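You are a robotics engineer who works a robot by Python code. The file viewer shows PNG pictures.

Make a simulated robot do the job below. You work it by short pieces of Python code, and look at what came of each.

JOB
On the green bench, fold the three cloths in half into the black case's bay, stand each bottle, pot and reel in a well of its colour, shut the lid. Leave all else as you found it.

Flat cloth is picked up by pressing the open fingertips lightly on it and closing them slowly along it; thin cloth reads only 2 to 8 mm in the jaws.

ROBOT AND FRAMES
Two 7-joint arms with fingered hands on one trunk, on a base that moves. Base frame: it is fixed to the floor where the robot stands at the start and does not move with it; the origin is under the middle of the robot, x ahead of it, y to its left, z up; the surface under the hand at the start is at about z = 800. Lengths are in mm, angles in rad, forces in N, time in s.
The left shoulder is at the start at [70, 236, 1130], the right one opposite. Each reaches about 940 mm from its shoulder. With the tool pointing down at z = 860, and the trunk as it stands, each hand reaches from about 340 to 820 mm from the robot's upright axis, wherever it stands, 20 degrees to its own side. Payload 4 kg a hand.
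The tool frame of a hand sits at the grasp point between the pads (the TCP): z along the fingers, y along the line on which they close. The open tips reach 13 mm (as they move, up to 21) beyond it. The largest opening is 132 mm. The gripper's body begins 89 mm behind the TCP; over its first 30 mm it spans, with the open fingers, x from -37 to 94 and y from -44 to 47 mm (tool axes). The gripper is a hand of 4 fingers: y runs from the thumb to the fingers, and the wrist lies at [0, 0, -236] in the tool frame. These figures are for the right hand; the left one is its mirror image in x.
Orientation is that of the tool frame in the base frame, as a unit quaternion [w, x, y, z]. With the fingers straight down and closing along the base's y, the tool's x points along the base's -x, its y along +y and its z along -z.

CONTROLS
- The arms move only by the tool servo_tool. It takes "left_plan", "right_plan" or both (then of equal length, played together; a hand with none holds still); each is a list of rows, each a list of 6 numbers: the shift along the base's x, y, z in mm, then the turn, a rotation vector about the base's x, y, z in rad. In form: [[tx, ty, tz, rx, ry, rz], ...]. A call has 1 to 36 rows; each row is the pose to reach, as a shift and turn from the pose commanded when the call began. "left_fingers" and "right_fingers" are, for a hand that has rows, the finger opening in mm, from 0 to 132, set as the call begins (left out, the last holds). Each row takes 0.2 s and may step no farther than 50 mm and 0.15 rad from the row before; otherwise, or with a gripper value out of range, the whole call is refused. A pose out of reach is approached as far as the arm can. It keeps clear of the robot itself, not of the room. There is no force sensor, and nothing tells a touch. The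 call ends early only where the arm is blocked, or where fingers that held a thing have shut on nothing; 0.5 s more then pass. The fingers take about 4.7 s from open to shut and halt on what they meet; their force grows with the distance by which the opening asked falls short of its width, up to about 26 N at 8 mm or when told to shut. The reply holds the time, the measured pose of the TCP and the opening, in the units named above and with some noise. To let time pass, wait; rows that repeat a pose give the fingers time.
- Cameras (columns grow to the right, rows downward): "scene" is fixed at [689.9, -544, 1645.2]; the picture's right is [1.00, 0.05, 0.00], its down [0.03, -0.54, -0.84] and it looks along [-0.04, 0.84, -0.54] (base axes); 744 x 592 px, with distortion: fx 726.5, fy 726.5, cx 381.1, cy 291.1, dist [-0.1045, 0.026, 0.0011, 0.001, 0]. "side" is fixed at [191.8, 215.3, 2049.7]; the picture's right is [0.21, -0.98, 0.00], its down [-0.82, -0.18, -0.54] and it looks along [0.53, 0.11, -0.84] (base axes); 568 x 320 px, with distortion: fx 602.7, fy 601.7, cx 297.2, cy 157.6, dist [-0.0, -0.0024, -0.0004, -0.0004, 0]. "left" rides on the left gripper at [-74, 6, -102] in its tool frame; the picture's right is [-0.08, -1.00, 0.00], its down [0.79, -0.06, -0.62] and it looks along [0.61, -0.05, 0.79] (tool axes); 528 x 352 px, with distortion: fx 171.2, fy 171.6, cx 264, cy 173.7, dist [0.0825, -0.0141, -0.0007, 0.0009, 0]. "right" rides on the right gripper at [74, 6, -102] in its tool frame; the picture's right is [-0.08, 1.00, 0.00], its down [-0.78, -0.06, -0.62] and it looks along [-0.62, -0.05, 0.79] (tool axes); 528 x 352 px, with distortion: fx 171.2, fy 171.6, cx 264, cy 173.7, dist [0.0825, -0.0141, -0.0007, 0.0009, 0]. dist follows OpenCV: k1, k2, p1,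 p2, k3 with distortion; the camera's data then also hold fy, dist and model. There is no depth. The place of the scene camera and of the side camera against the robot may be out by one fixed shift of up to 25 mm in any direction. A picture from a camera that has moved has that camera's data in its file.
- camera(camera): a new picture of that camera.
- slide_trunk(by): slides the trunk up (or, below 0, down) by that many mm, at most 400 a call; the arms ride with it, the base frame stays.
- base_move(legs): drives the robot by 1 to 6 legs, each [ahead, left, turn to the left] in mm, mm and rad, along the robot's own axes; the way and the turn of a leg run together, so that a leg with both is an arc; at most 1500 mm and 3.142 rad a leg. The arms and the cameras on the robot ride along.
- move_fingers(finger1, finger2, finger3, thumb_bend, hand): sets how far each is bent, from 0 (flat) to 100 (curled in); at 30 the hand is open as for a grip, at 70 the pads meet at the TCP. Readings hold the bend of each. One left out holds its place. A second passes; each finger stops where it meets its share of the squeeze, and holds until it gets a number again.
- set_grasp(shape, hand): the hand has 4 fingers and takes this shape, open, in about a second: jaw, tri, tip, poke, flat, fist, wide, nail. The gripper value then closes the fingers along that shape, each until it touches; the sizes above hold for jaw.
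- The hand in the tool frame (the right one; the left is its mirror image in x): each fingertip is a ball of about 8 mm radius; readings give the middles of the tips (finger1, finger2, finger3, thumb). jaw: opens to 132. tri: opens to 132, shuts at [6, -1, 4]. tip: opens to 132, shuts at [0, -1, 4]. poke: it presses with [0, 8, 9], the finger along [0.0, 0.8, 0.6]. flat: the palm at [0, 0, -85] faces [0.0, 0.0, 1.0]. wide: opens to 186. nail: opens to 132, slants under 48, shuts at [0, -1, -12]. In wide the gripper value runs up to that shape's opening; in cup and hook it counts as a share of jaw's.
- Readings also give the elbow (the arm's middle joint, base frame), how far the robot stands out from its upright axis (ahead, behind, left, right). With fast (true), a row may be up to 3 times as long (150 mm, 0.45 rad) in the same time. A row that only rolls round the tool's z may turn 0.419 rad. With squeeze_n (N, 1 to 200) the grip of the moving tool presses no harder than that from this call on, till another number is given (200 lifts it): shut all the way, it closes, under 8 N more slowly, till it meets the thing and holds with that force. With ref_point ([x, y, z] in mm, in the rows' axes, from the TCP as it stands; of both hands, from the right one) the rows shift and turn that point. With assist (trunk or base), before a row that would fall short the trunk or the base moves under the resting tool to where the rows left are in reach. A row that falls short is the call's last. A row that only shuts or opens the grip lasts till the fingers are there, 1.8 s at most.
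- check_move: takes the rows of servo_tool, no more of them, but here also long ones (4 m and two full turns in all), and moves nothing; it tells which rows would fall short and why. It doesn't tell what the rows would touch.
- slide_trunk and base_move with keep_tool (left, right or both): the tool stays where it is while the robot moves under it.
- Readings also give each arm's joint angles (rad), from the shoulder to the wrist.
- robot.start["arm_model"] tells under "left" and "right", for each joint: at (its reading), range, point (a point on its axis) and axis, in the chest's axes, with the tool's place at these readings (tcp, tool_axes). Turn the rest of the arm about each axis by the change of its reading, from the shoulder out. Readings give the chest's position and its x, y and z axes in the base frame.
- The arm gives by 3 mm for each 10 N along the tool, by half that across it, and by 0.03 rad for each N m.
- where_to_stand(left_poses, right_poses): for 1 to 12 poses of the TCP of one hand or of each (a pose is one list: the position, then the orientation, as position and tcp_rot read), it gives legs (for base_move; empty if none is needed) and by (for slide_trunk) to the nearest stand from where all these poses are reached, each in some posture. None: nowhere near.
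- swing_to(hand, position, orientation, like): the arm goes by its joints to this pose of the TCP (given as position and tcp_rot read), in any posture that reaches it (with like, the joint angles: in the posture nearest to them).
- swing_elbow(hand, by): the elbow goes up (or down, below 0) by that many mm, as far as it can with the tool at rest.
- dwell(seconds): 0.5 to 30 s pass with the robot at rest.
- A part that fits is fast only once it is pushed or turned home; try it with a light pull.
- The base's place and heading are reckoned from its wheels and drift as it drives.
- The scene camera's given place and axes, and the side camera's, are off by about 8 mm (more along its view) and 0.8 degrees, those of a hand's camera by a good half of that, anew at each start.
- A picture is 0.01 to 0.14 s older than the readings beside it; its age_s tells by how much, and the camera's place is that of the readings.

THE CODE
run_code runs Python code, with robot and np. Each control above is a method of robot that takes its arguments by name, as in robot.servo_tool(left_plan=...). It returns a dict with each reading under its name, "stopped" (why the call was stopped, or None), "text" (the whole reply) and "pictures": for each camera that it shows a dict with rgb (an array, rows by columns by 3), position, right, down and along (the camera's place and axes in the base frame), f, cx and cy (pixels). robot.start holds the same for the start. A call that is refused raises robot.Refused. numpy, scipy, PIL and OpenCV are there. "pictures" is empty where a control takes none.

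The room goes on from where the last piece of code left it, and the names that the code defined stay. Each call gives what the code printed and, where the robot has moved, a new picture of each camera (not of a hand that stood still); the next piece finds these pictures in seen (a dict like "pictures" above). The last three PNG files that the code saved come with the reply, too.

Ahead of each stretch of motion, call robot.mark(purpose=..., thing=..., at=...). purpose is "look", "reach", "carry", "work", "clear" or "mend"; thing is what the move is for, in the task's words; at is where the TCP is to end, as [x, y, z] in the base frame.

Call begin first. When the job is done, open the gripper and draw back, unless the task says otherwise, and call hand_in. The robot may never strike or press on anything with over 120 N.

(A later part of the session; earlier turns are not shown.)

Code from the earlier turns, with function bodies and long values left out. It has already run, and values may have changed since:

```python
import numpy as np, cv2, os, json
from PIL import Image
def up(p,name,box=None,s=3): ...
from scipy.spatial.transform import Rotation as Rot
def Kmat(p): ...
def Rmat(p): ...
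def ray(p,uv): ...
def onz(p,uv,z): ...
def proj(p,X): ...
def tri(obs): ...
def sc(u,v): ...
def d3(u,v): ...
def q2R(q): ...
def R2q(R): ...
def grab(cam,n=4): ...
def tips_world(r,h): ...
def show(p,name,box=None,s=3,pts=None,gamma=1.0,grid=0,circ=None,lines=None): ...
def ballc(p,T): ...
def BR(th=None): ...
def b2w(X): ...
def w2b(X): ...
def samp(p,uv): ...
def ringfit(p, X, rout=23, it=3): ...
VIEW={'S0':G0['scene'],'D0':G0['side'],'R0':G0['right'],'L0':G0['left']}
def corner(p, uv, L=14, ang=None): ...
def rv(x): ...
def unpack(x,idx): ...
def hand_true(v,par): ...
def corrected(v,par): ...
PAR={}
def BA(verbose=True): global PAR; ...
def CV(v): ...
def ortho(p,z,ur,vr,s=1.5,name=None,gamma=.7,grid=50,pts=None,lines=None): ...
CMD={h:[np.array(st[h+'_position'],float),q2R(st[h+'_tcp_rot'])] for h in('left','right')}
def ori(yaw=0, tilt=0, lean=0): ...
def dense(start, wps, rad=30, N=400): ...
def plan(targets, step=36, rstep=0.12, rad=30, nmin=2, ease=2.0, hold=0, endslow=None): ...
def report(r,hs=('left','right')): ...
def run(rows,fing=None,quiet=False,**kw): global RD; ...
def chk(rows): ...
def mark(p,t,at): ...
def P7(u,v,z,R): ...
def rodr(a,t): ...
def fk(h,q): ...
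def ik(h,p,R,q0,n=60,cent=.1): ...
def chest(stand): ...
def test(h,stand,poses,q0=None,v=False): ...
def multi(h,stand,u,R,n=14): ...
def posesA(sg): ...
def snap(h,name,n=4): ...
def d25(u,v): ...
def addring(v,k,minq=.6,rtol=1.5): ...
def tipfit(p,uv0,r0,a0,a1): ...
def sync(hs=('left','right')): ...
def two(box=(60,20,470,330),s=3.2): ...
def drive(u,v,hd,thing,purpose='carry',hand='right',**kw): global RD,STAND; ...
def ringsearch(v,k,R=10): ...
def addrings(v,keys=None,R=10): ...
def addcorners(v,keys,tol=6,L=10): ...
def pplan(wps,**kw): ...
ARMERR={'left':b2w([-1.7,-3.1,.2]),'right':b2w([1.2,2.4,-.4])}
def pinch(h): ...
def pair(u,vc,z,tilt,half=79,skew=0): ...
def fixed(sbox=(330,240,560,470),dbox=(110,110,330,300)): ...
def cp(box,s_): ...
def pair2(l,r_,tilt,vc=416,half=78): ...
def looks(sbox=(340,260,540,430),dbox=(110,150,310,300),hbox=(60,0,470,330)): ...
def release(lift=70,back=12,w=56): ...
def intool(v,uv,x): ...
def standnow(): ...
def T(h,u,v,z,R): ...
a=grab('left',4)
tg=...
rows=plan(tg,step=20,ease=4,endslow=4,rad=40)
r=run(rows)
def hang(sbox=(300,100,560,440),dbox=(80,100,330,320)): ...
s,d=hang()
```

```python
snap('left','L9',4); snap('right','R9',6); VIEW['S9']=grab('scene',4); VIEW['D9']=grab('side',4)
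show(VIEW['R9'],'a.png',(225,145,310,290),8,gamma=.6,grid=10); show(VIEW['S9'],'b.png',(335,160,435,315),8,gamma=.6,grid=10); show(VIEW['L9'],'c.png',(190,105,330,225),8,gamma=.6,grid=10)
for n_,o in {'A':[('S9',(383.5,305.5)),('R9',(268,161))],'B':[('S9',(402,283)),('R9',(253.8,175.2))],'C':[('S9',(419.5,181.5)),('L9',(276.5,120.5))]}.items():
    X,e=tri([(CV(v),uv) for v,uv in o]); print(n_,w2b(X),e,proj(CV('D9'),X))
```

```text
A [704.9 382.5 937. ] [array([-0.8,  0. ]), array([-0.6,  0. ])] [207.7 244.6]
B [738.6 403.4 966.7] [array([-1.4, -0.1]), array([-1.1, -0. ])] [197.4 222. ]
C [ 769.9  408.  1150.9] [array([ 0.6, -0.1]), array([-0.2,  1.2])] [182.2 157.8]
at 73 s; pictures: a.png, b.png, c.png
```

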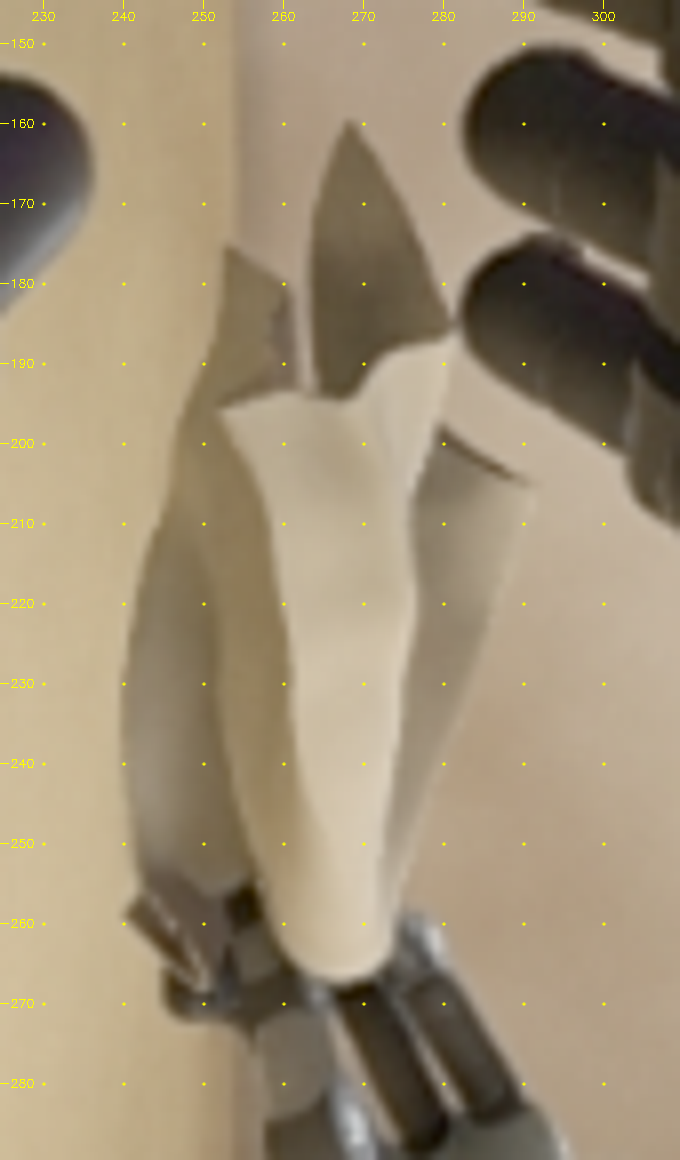

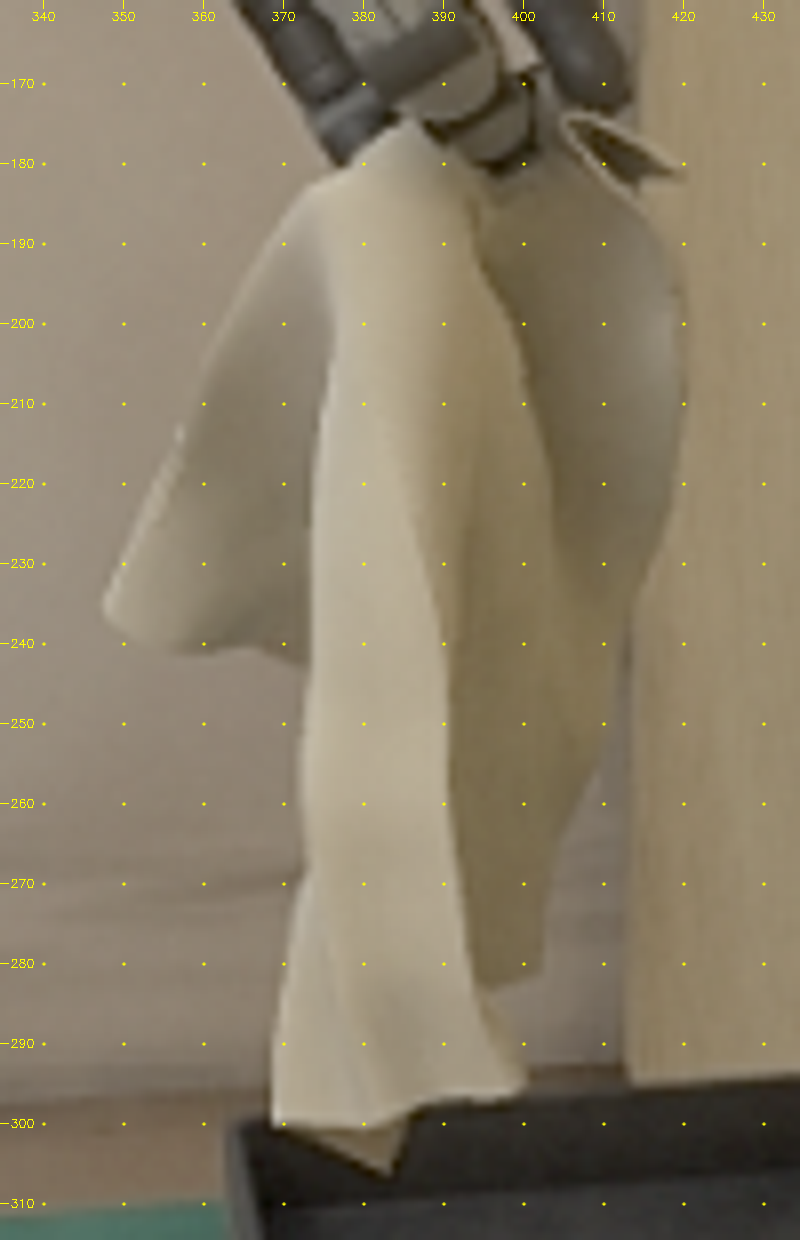

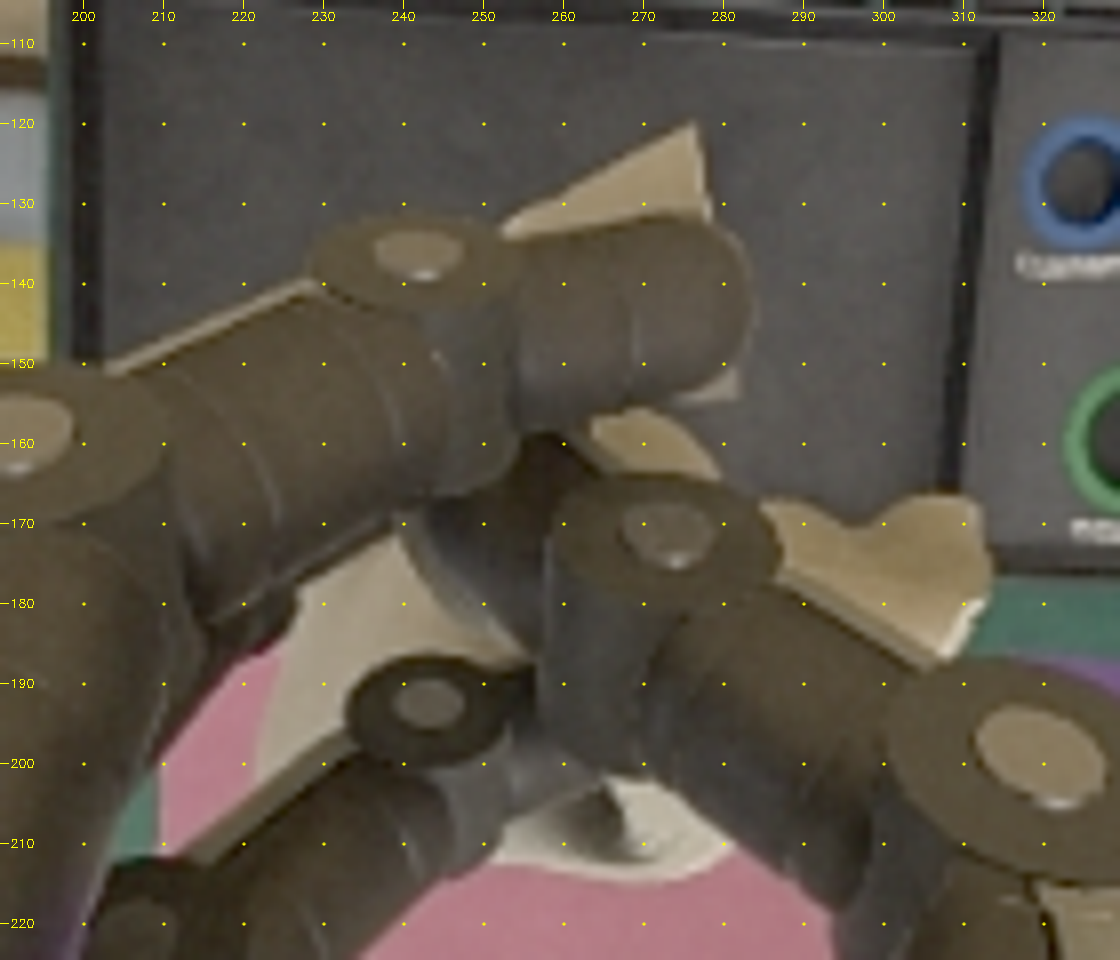

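```python
A=tri([(CV('S9'),(383.3,306.7)),(CV('R9'),(268.2,159.8))])[0]; print(w2b(A))
for n_,o in {'E1':[('S9',(368.7,300.2)),('R9',(281,186)),('D9',(227,250.5))],'E1b':[('S9',(368.7,300.2)),('R9',(281,186))],'F':[('S9',(400,296.3)),('R9',(252,195.7))],'B':[('S9',(402.3,281.3)),('R9',(253,175.2))]}.items():
    X,e=tri([(CV(v),uv) for v,uv in o]); print(n_,w2b(X),e,proj(CV('D9'),X))
# second edge from A: planes through the two cameras
def plane(v,a,b): r_=ray(CV(v),[a,b]); n=np.cross(r_[0],r_[1]); return n/np.linalg.norm(n)
n1=plane('R9',(268.2,159.8),(263.3,176)); n2=plane('S9',(383.3,306.7),(385.7,298.7)); dd=np.cross(n1,n2); dd/=np.linalg.norm(dd); print(w2b(dd).round(2).tolist())
show(VIEW['D9'],'a.png',(145,175,250,260),10,gamma=.9,grid=10,pts=[proj(CV('D9'),A)]);
```

```text
[704.5 382.5 934.6]
E1 [676.4 336.6 980.1] [array([-0.3, -0.1]), array([ 0.3, -0.4]), array([ 0.2, -0.6])] [227.2 249.9]
E1b [676.9 335.4 980.6] [array([ 0., -0.]), array([ 0., -0.])] [227.8 249.5]
F [724.9 318.1 995. ] [array([-0.3, -0. ]), array([-0.3, -0. ])] [238.9 223.6]
B [740.5 408.2 967. ] [array([-1. , -0.1]), array([-0.8, -0. ])] [195. 221.]
[-0.31, -0.19, -0.93]
at 73 s; pictures: a.png
```

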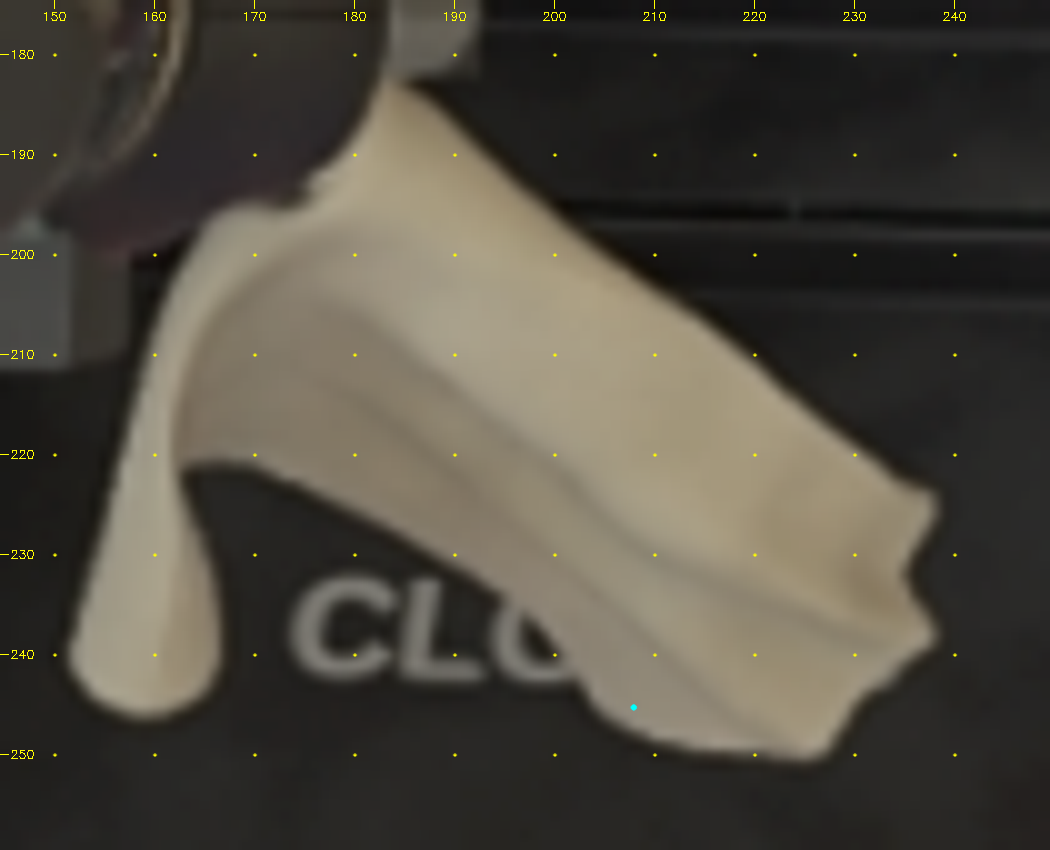

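```python
def frame(z,y):
    z=np.array(z,float); z/=np.linalg.norm(z); y=np.array(y,float); y-=z*(y@z); y/=np.linalg.norm(y); return BR()@np.c_[np.cross(y,z),y,z]
PA=np.array([703.6,377,953.]); zA=np.array([.58,.81,.06]); zA/=np.linalg.norm(zA); RA=frame(zA,[-.81,.58,0.05])
mark('mend','tan cloth',b2w(PA))
r=robot.set_grasp(shape='tip',hand='right'); RD=r; print(r['right_fingertips'],r['right_bend'],r['right_gripper_width'])
tg={'right':[T('right',*(PA-zA*110+[0,0,-3]),RA),T('right',*(PA-zA*45),RA)]}
print(test('right',standnow(),[(w2b(p),R) for p,R in tg['right']]+[(PA,RA)],v=True))
rows=plan(tg,step=13,ease=3,endslow=4,rad=50); rr=chk(rows)
```

```text
[[23.1, 99.4, -9.1], [0.5, 73.3, 5.8], [-23.0, 99.8, -10.7], [-0.4, -72.8, 5.9]] [4.0, 31.0, 4.0, 31.0] 131.8
right [638.5 285.3 943.8] q [0.64, 0.8, -1.61, 1.9, 0.64, 0.04, -0.75] err 0 margin 0.62 j4 elbow [ 393.5 -210.9 1058.9]
right [676.2 338.1 950.7] q [0.62, 0.65, -1.46, 1.78, 0.5, 0.0, -0.76] err 0 margin 0.74 j4 elbow [ 407.3 -166.2 1033. ]
right [703.6 377.  953. ] q [0.62, 0.53, -1.37, 1.66, 0.41, -0.0, -0.77] err 0 margin 0.85 j4 elbow [ 417.  -127.1 1017.6]
0.6166445379217669
18 every row is in reach
right fingertips at the last pose, as now bent (base frame): [[520.0, 480.0, 932.0], [550.0, 480.0, 955.0], [519.0, 476.0, 978.0], [681.0, 415.0, 948.0]]
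at 74 s; pictures: scene, right, side
```

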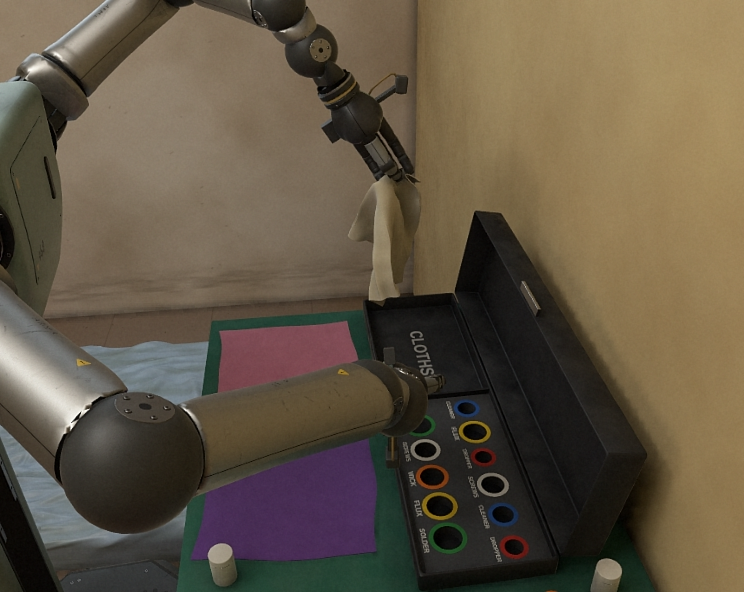

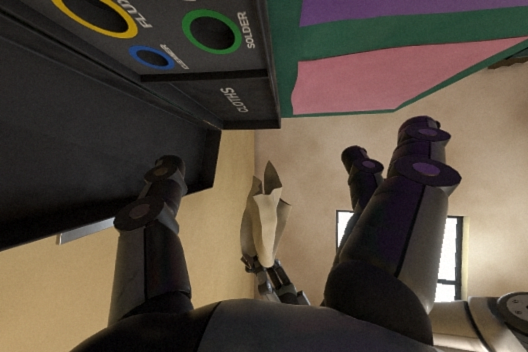

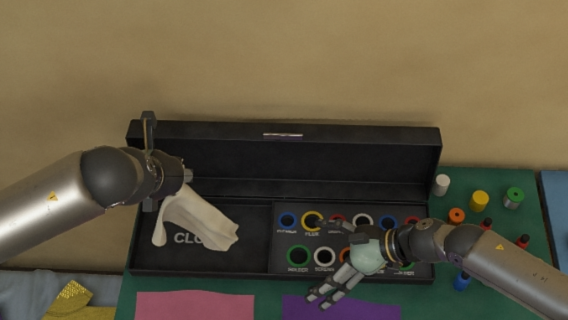

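```python
r=run(rows,{'right':36}); print(r['right_fingertips'])
snap('right','R10',4); VIEW['S10']=grab('scene',3)
Tt=hand_true('R10',PAR)[1]+VIEW['R10']['tips']@VIEW['R10']['Rt'].T
show(CV('R10'),'a.png',(160,90,380,300),5,gamma=.6,grid=20,pts=[proj(CV('R10'),A),proj(CV('R10'),b2w(PA))]); show(VIEW['S10'],'b.png',(310,220,450,360),7,gamma=.6,grid=20,pts=proj(CV('S10'),np.r_[Tt,[A]]));
```

```text
t 78.3 rows 18
right uvz [676.8 337.9 950.8] err [ 0.5 -0.2  0.1] rot [-6.1 -1.7 -4. ] w 35.8 bend [1.0, 59.0, 1.0, 59.0]
[[22.5, 101.5, -10.7], [-0.5, 26.0, 4.2], [-22.6, 101.8, -11.9], [0.5, -27.8, 3.5]]
at 78 s; pictures: scene, right, side, a.png, b.png
```

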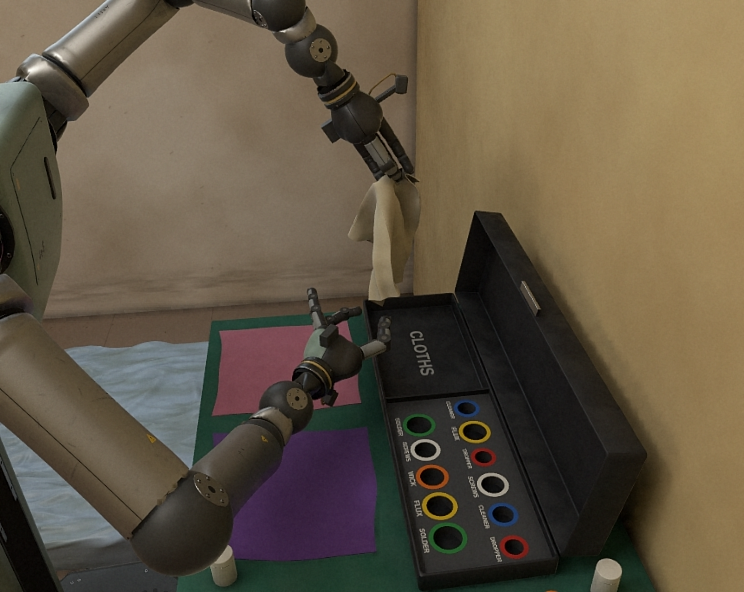

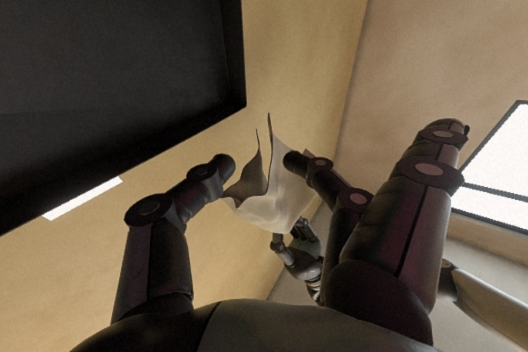

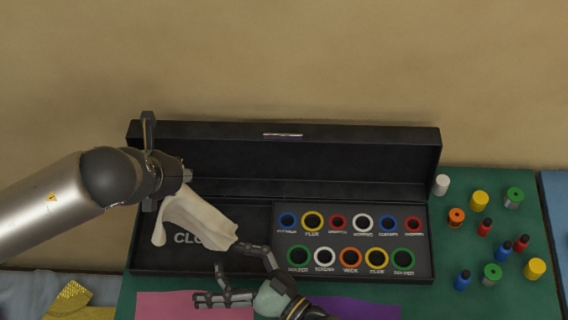

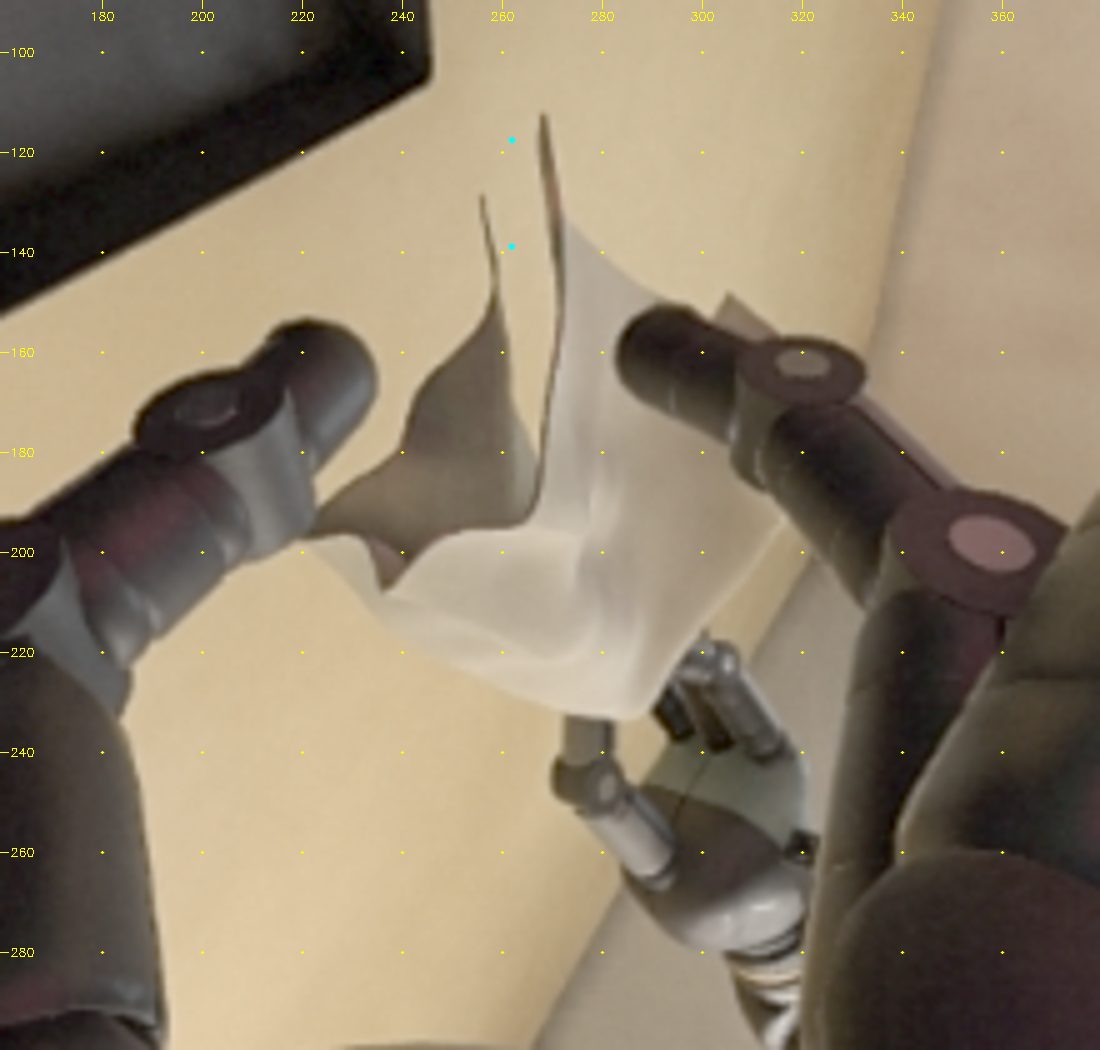

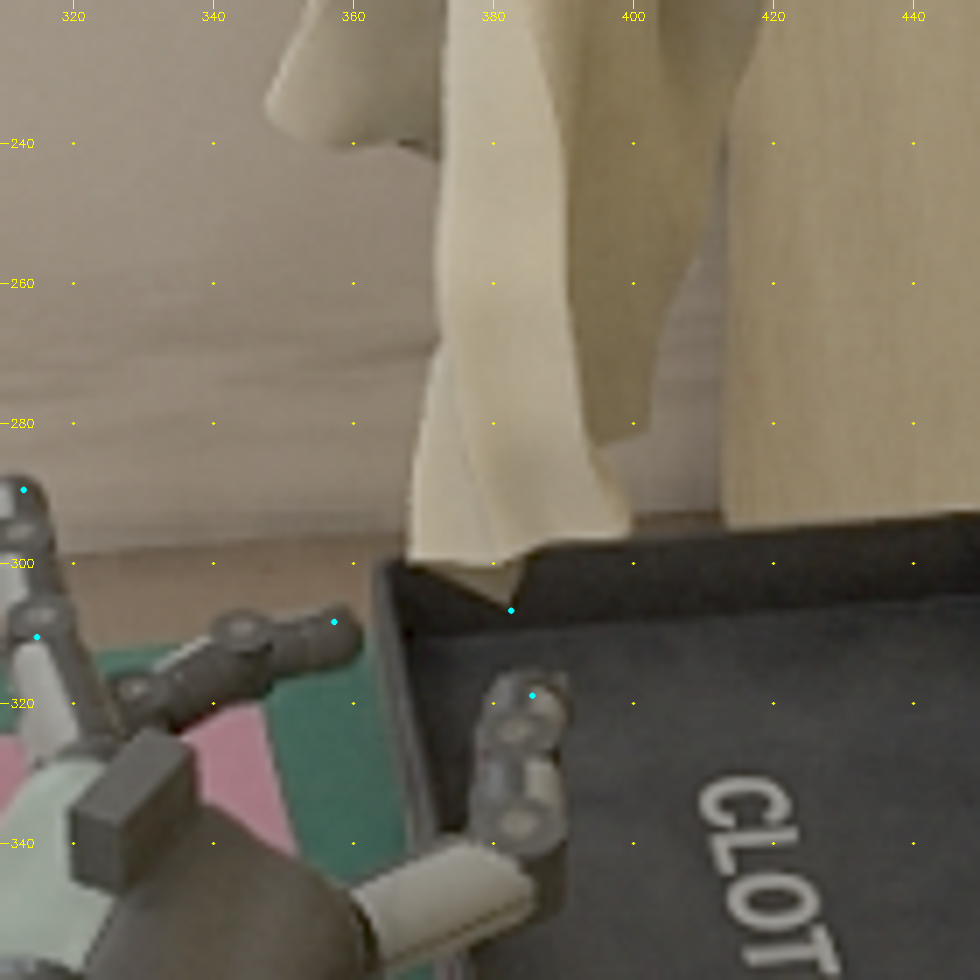

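```python
A,e=tri([(CV('S10'),(382.8,305.7)),(CV('R10'),(268.2,112.3))]); print(w2b(A),e)
PA=w2b(A)+19*np.array([-.055,-.284,.957]); tcp=b2w(PA)-RA@[0,-1,4]-ARMERR['right']
mark('mend','tan cloth',tcp)
run(plan({'right':[(tcp,RA)]},step=14,ease=1.5),{'right':22})
r=run({'right':np.zeros((5,6))},{'right':0},squeeze_n=10); print(r['right_fingertips'])
b=grab('right',3); show(b,'a.png',(160,90,380,300),5,gamma=.6); s=grab('scene',3); show(s,'b.png',(310,220,450,360),7,gamma=.6);
```

```text
[704.6 390.4 932.5] [array([-0.8, -0.5]), array([-1.6, -0.7])]
t 80.4 rows 5
right uvz [699.3 380.  951.4] err [0.1 0.  0.5] rot [-6.1 -1.7 -4. ] w 22.6 bend [1.0, 64.0, 1.0, 63.0]
t 82.7 rows 5
right uvz [699.2 380.  951.4] err [0.  0.  0.5] rot [-6.1 -1.7 -4. ] w 0.0 bend [14.0, 70.0, 14.0, 70.0]
[[22.4, 89.8, -2.6], [-0.3, 6.3, 6.6], [-23.2, 90.5, -2.1], [-0.5, -11.0, 4.7]]
at 83 s; pictures: scene, right, side, a.png, b.png
```

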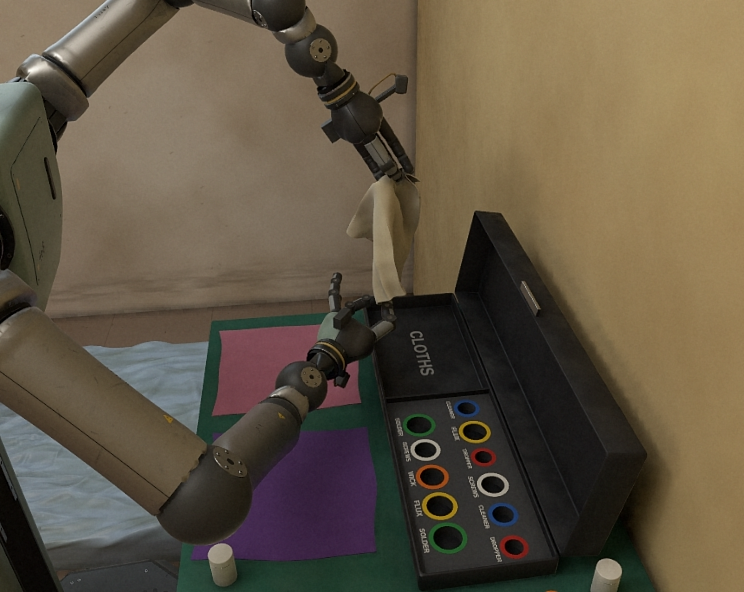

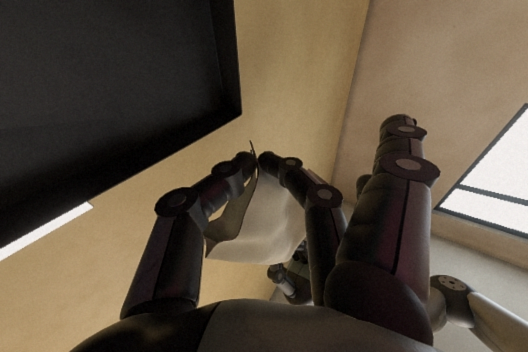

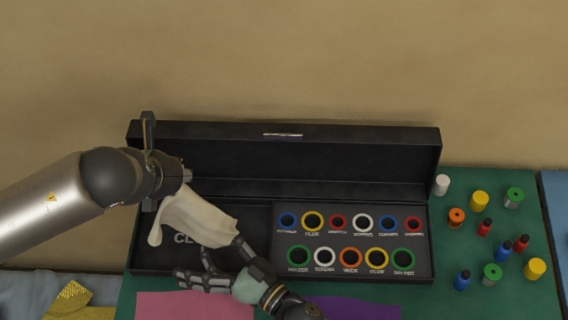

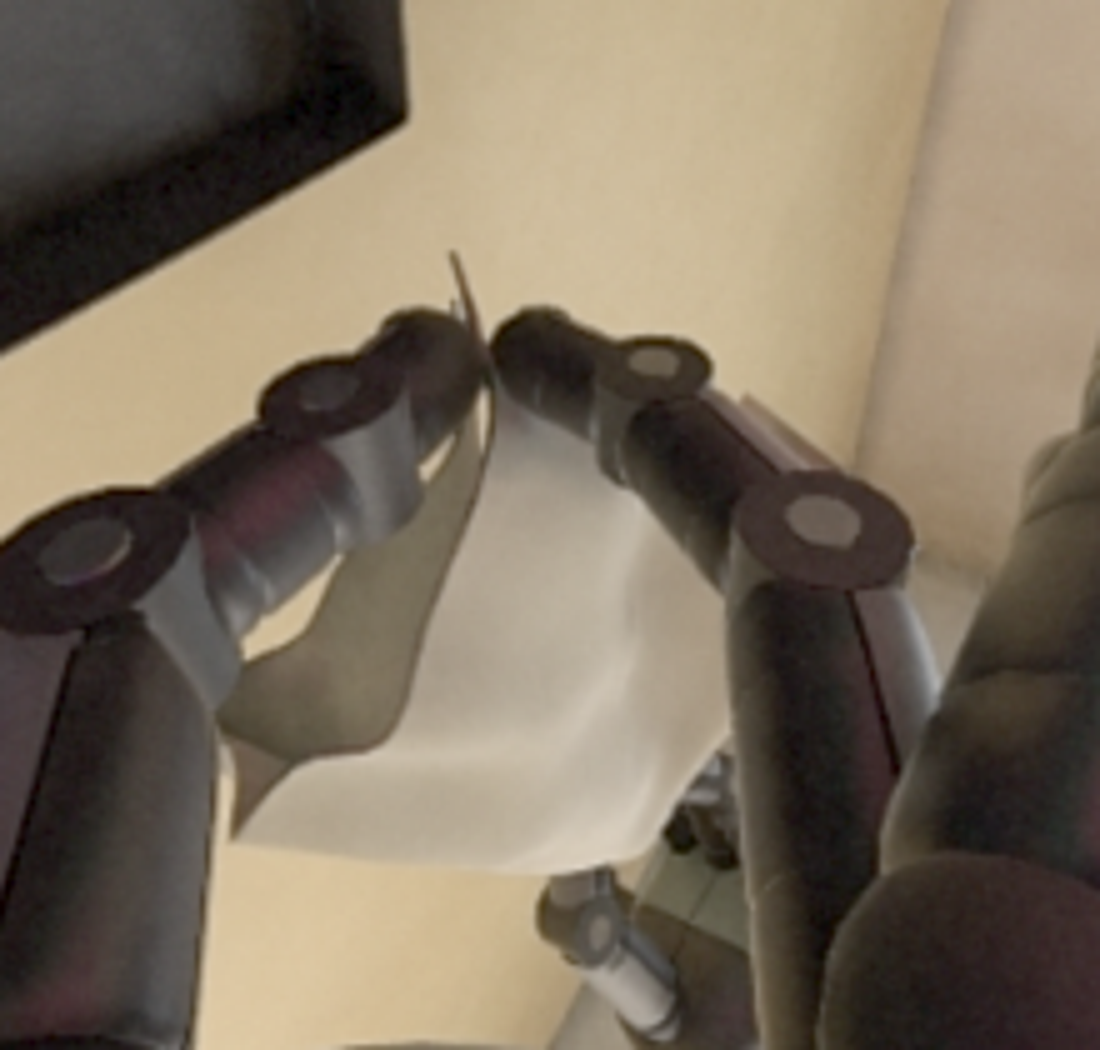

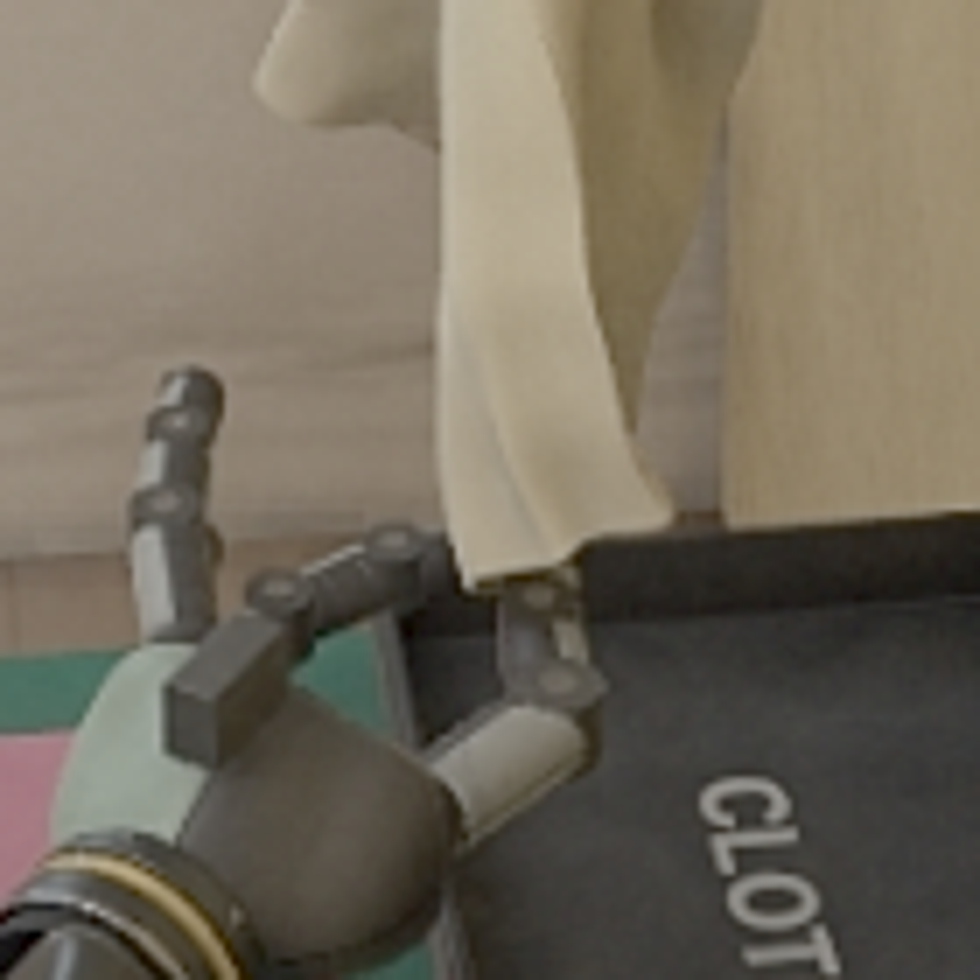

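```python
Rm=Rot.from_matrix([RA,ori(90,24,30)]); Rmid=(Rm[0]*Rot.from_rotvec((Rm[0].inv()*Rm[1]).as_rotvec()*.45)).as_matrix()
tg={'right':[T('right',712,350,1040,Rmid),T('right',730,350,1172,ori(90,24,30))],'left':[T('left',735,475,1175,ori(0,32)),T('left',735,540,1165,ori(0,32))]}
print(test('left',standnow(),[(w2b(p),R) for p,R in tg['left']],v=True),test('right',standnow(),[(w2b(p),R) for p,R in tg['right']],v=True))
rows=plan(tg,step=18,ease=3,endslow=3,rad=60); rr=chk(rows)
if 'every row' in rr['text']:
    mark('mend','tan cloth',tg['right'][-1][0]); r=run(rows); s,d=hang()
```

```text
left [ 736.7  478.1 1174.8] q [2.22, 0.68, -1.93, 1.82, -1.21, 0.02, -2.1] err 0 margin 0.25 j5 elbow [ 379.4  686.2 1437.4]
left [ 736.7  543.1 1164.8] q [2.18, 0.83, -1.92, 1.8, -1.22, 0.0, -2.27] err 0 margin 0.25 j5 elbow [ 354.8  724.2 1411.1]
right [ 710.8  347.6 1040.4] q [1.24, 0.73, -1.54, 1.99, -0.21, -0.44, -0.37] err 0 margin 0.52 j4 elbow [ 499.2 -179.2 1179.7]
right [ 728.8  347.6 1172.4] q [1.95, 0.38, -1.6, 1.7, -1.1, -0.02, 0.04] err 0 margin 0.37 j5 elbow [ 532.9  -68.1 1392.6]
0.24741277695453445 0.3709436258333103
16 every row is in reach
left fingertips at the last pose, as now bent (base frame): [[658.0, 648.0, 1179.0], [640.0, 670.0, 1158.0], [620.0, 641.0, 1154.0], [638.0, 656.0, 1165.0]]
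right fingertips at the last pose, as now bent (base frame): [[588.0, 446.0, 1130.0], [660.0, 465.0, 1165.0], [584.0, 485.0, 1154.0], [675.0, 463.0, 1173.0]]
t 87.5 rows 16
right uvz [ 729.8  348.  1172.8] err [1.  0.4 0.4] rot [-5.6  0.9 -0.3] w 0.0 bend [26.0, 70.0, 26.0, 70.0]
left uvz [ 735.2  543.1 1165.6] err [-1.5  0.   0.8] rot [-3.2 -0.3  1.3] w 0.0 bend [78.0, 65.0, 78.0, 70.0]
at 88 s; pictures: scene, right, left, side, a.png, c.png, d.png
```

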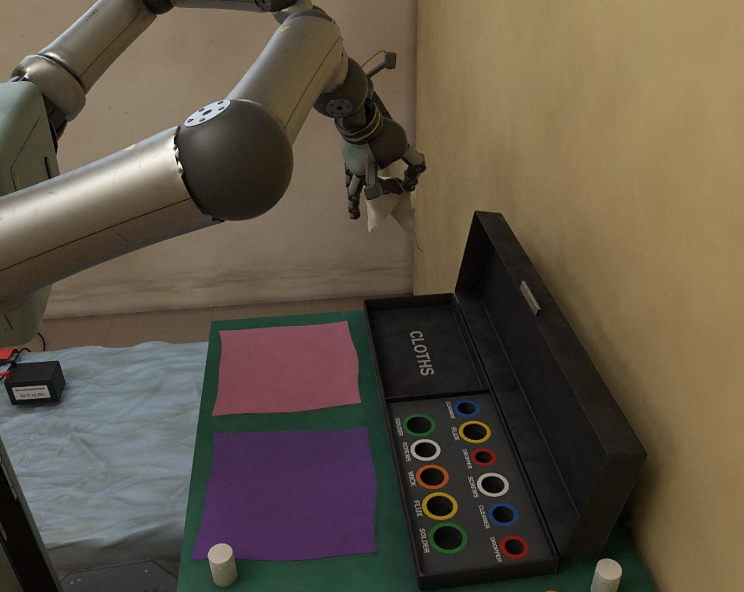

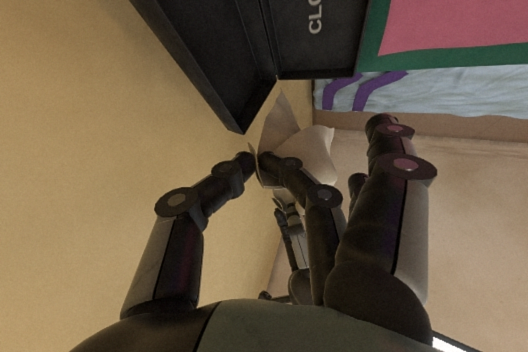

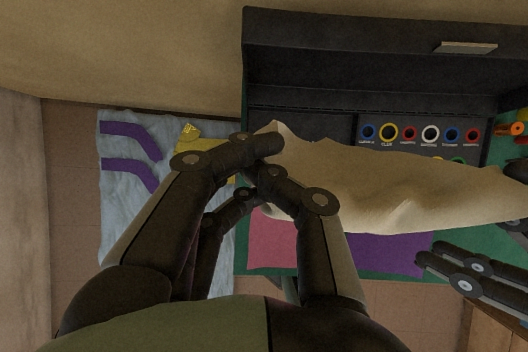

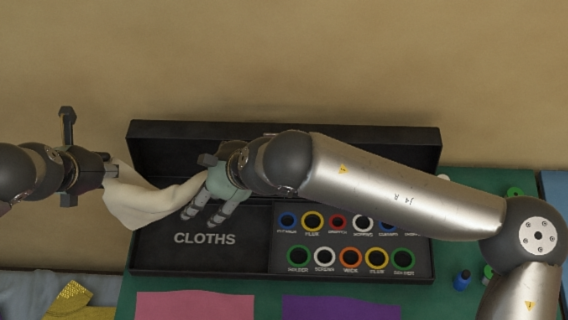

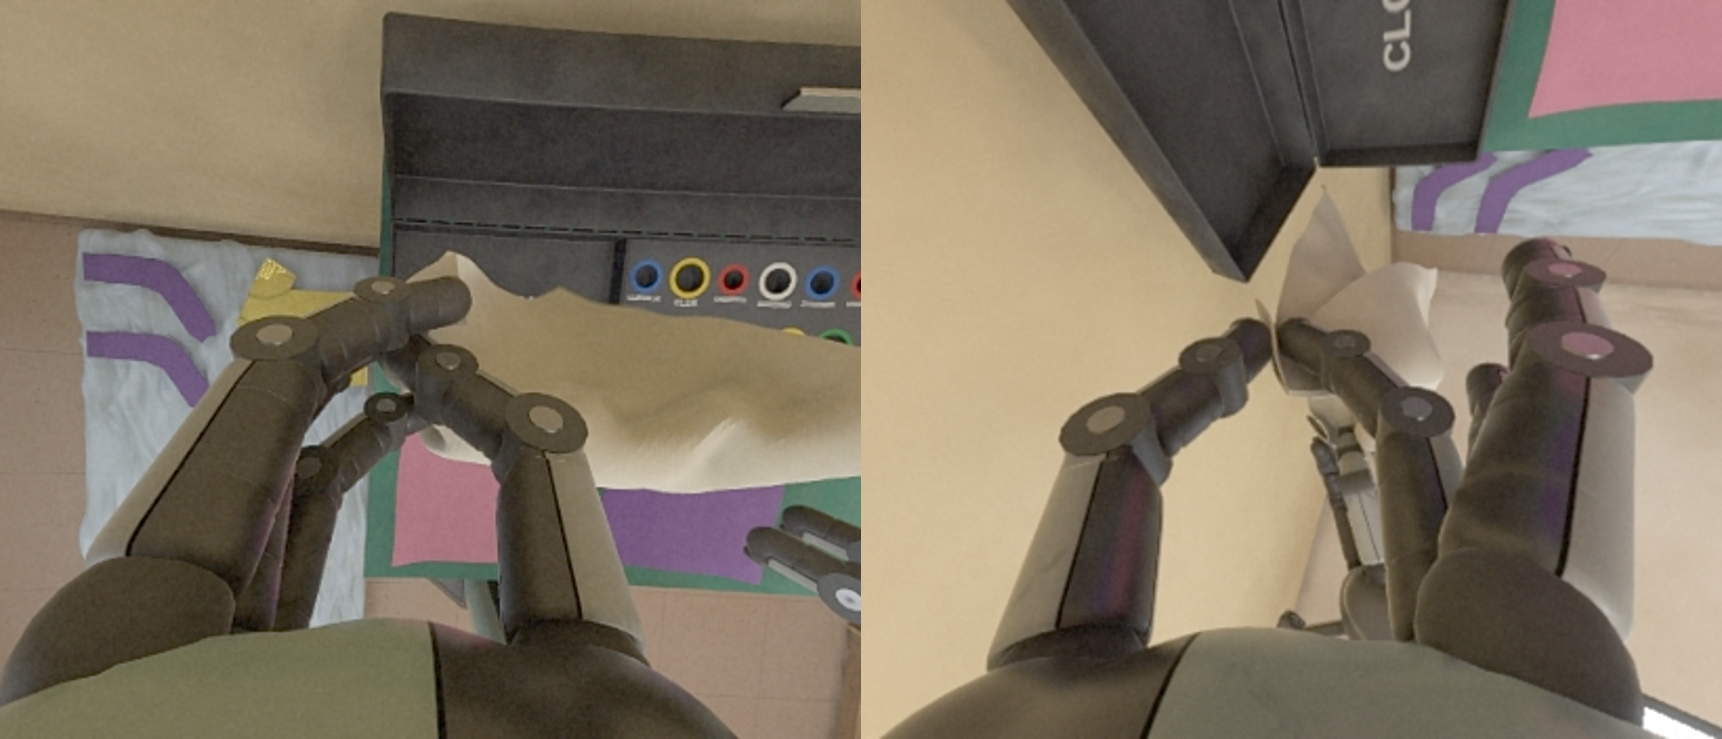

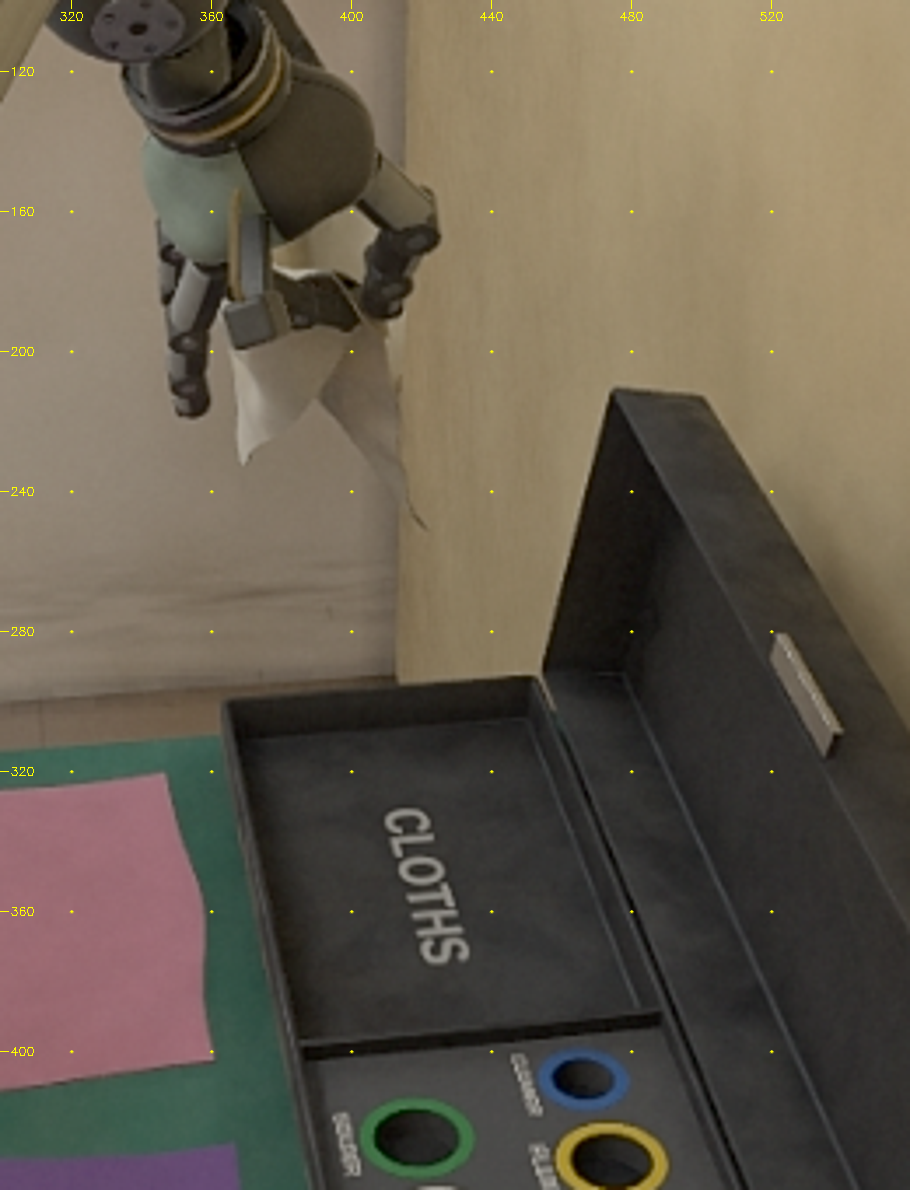

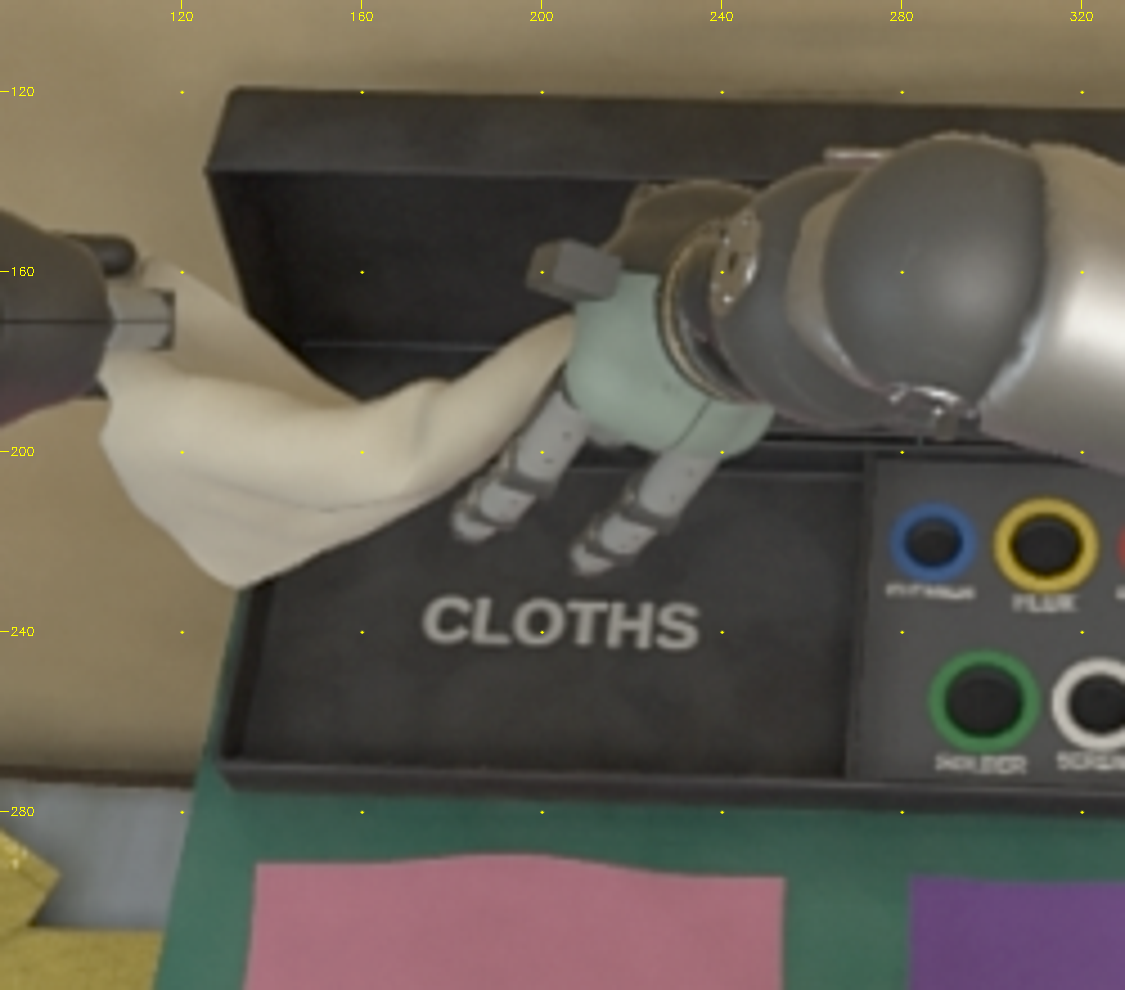

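```python
mark('mend','tan cloth',CMD['left'][0])
r=robot.set_grasp(shape='tip',hand='left'); RD=r; print(r['stopped'],r['left_fingertips'],r['right_bend'])
tg={'left':[T('left',725,590,1150,ori(25,30,-20)),T('left',715,600,1000,ori(90,12,-70))]}
print(test('left',standnow(),[(w2b(p),R) for p,R in tg['left']],v=True))
rows=plan(tg,step=20,rstep=.13,ease=2,endslow=3,rad=60); rr=chk(rows)
s,d=hang()
```

```text
None [[-23.3, 99.1, -9.3], [0.1, 70.7, 7.8], [23.0, 93.9, -4.4], [-0.1, -67.2, 6.9]] [26.0, 70.0, 26.0, 70.0]
left [ 726.7  593.1 1149.8] q [2.01, 1.09, -1.76, 1.7, -1.12, 0.22, -2.0] err 0 margin 0.35 j5 elbow [ 305.7  777.7 1347.1]
left [716.7 603.1 999.8] q [1.39, 0.89, -1.71, 0.87, -0.89, 1.3, -1.22] err 0 margin 0.58 j5 elbow [ 374.6  742.5 1225. ]
0.349662468712326
21 every row is in reach
left fingertips at the last pose, as now bent (base frame): [[510.0, 693.0, 975.0], [542.0, 680.0, 993.0], [517.0, 676.0, 1017.0], [677.0, 732.0, 1004.0]]
at 91 s; pictures: scene, left, side, a.png, c.png, d.png
```

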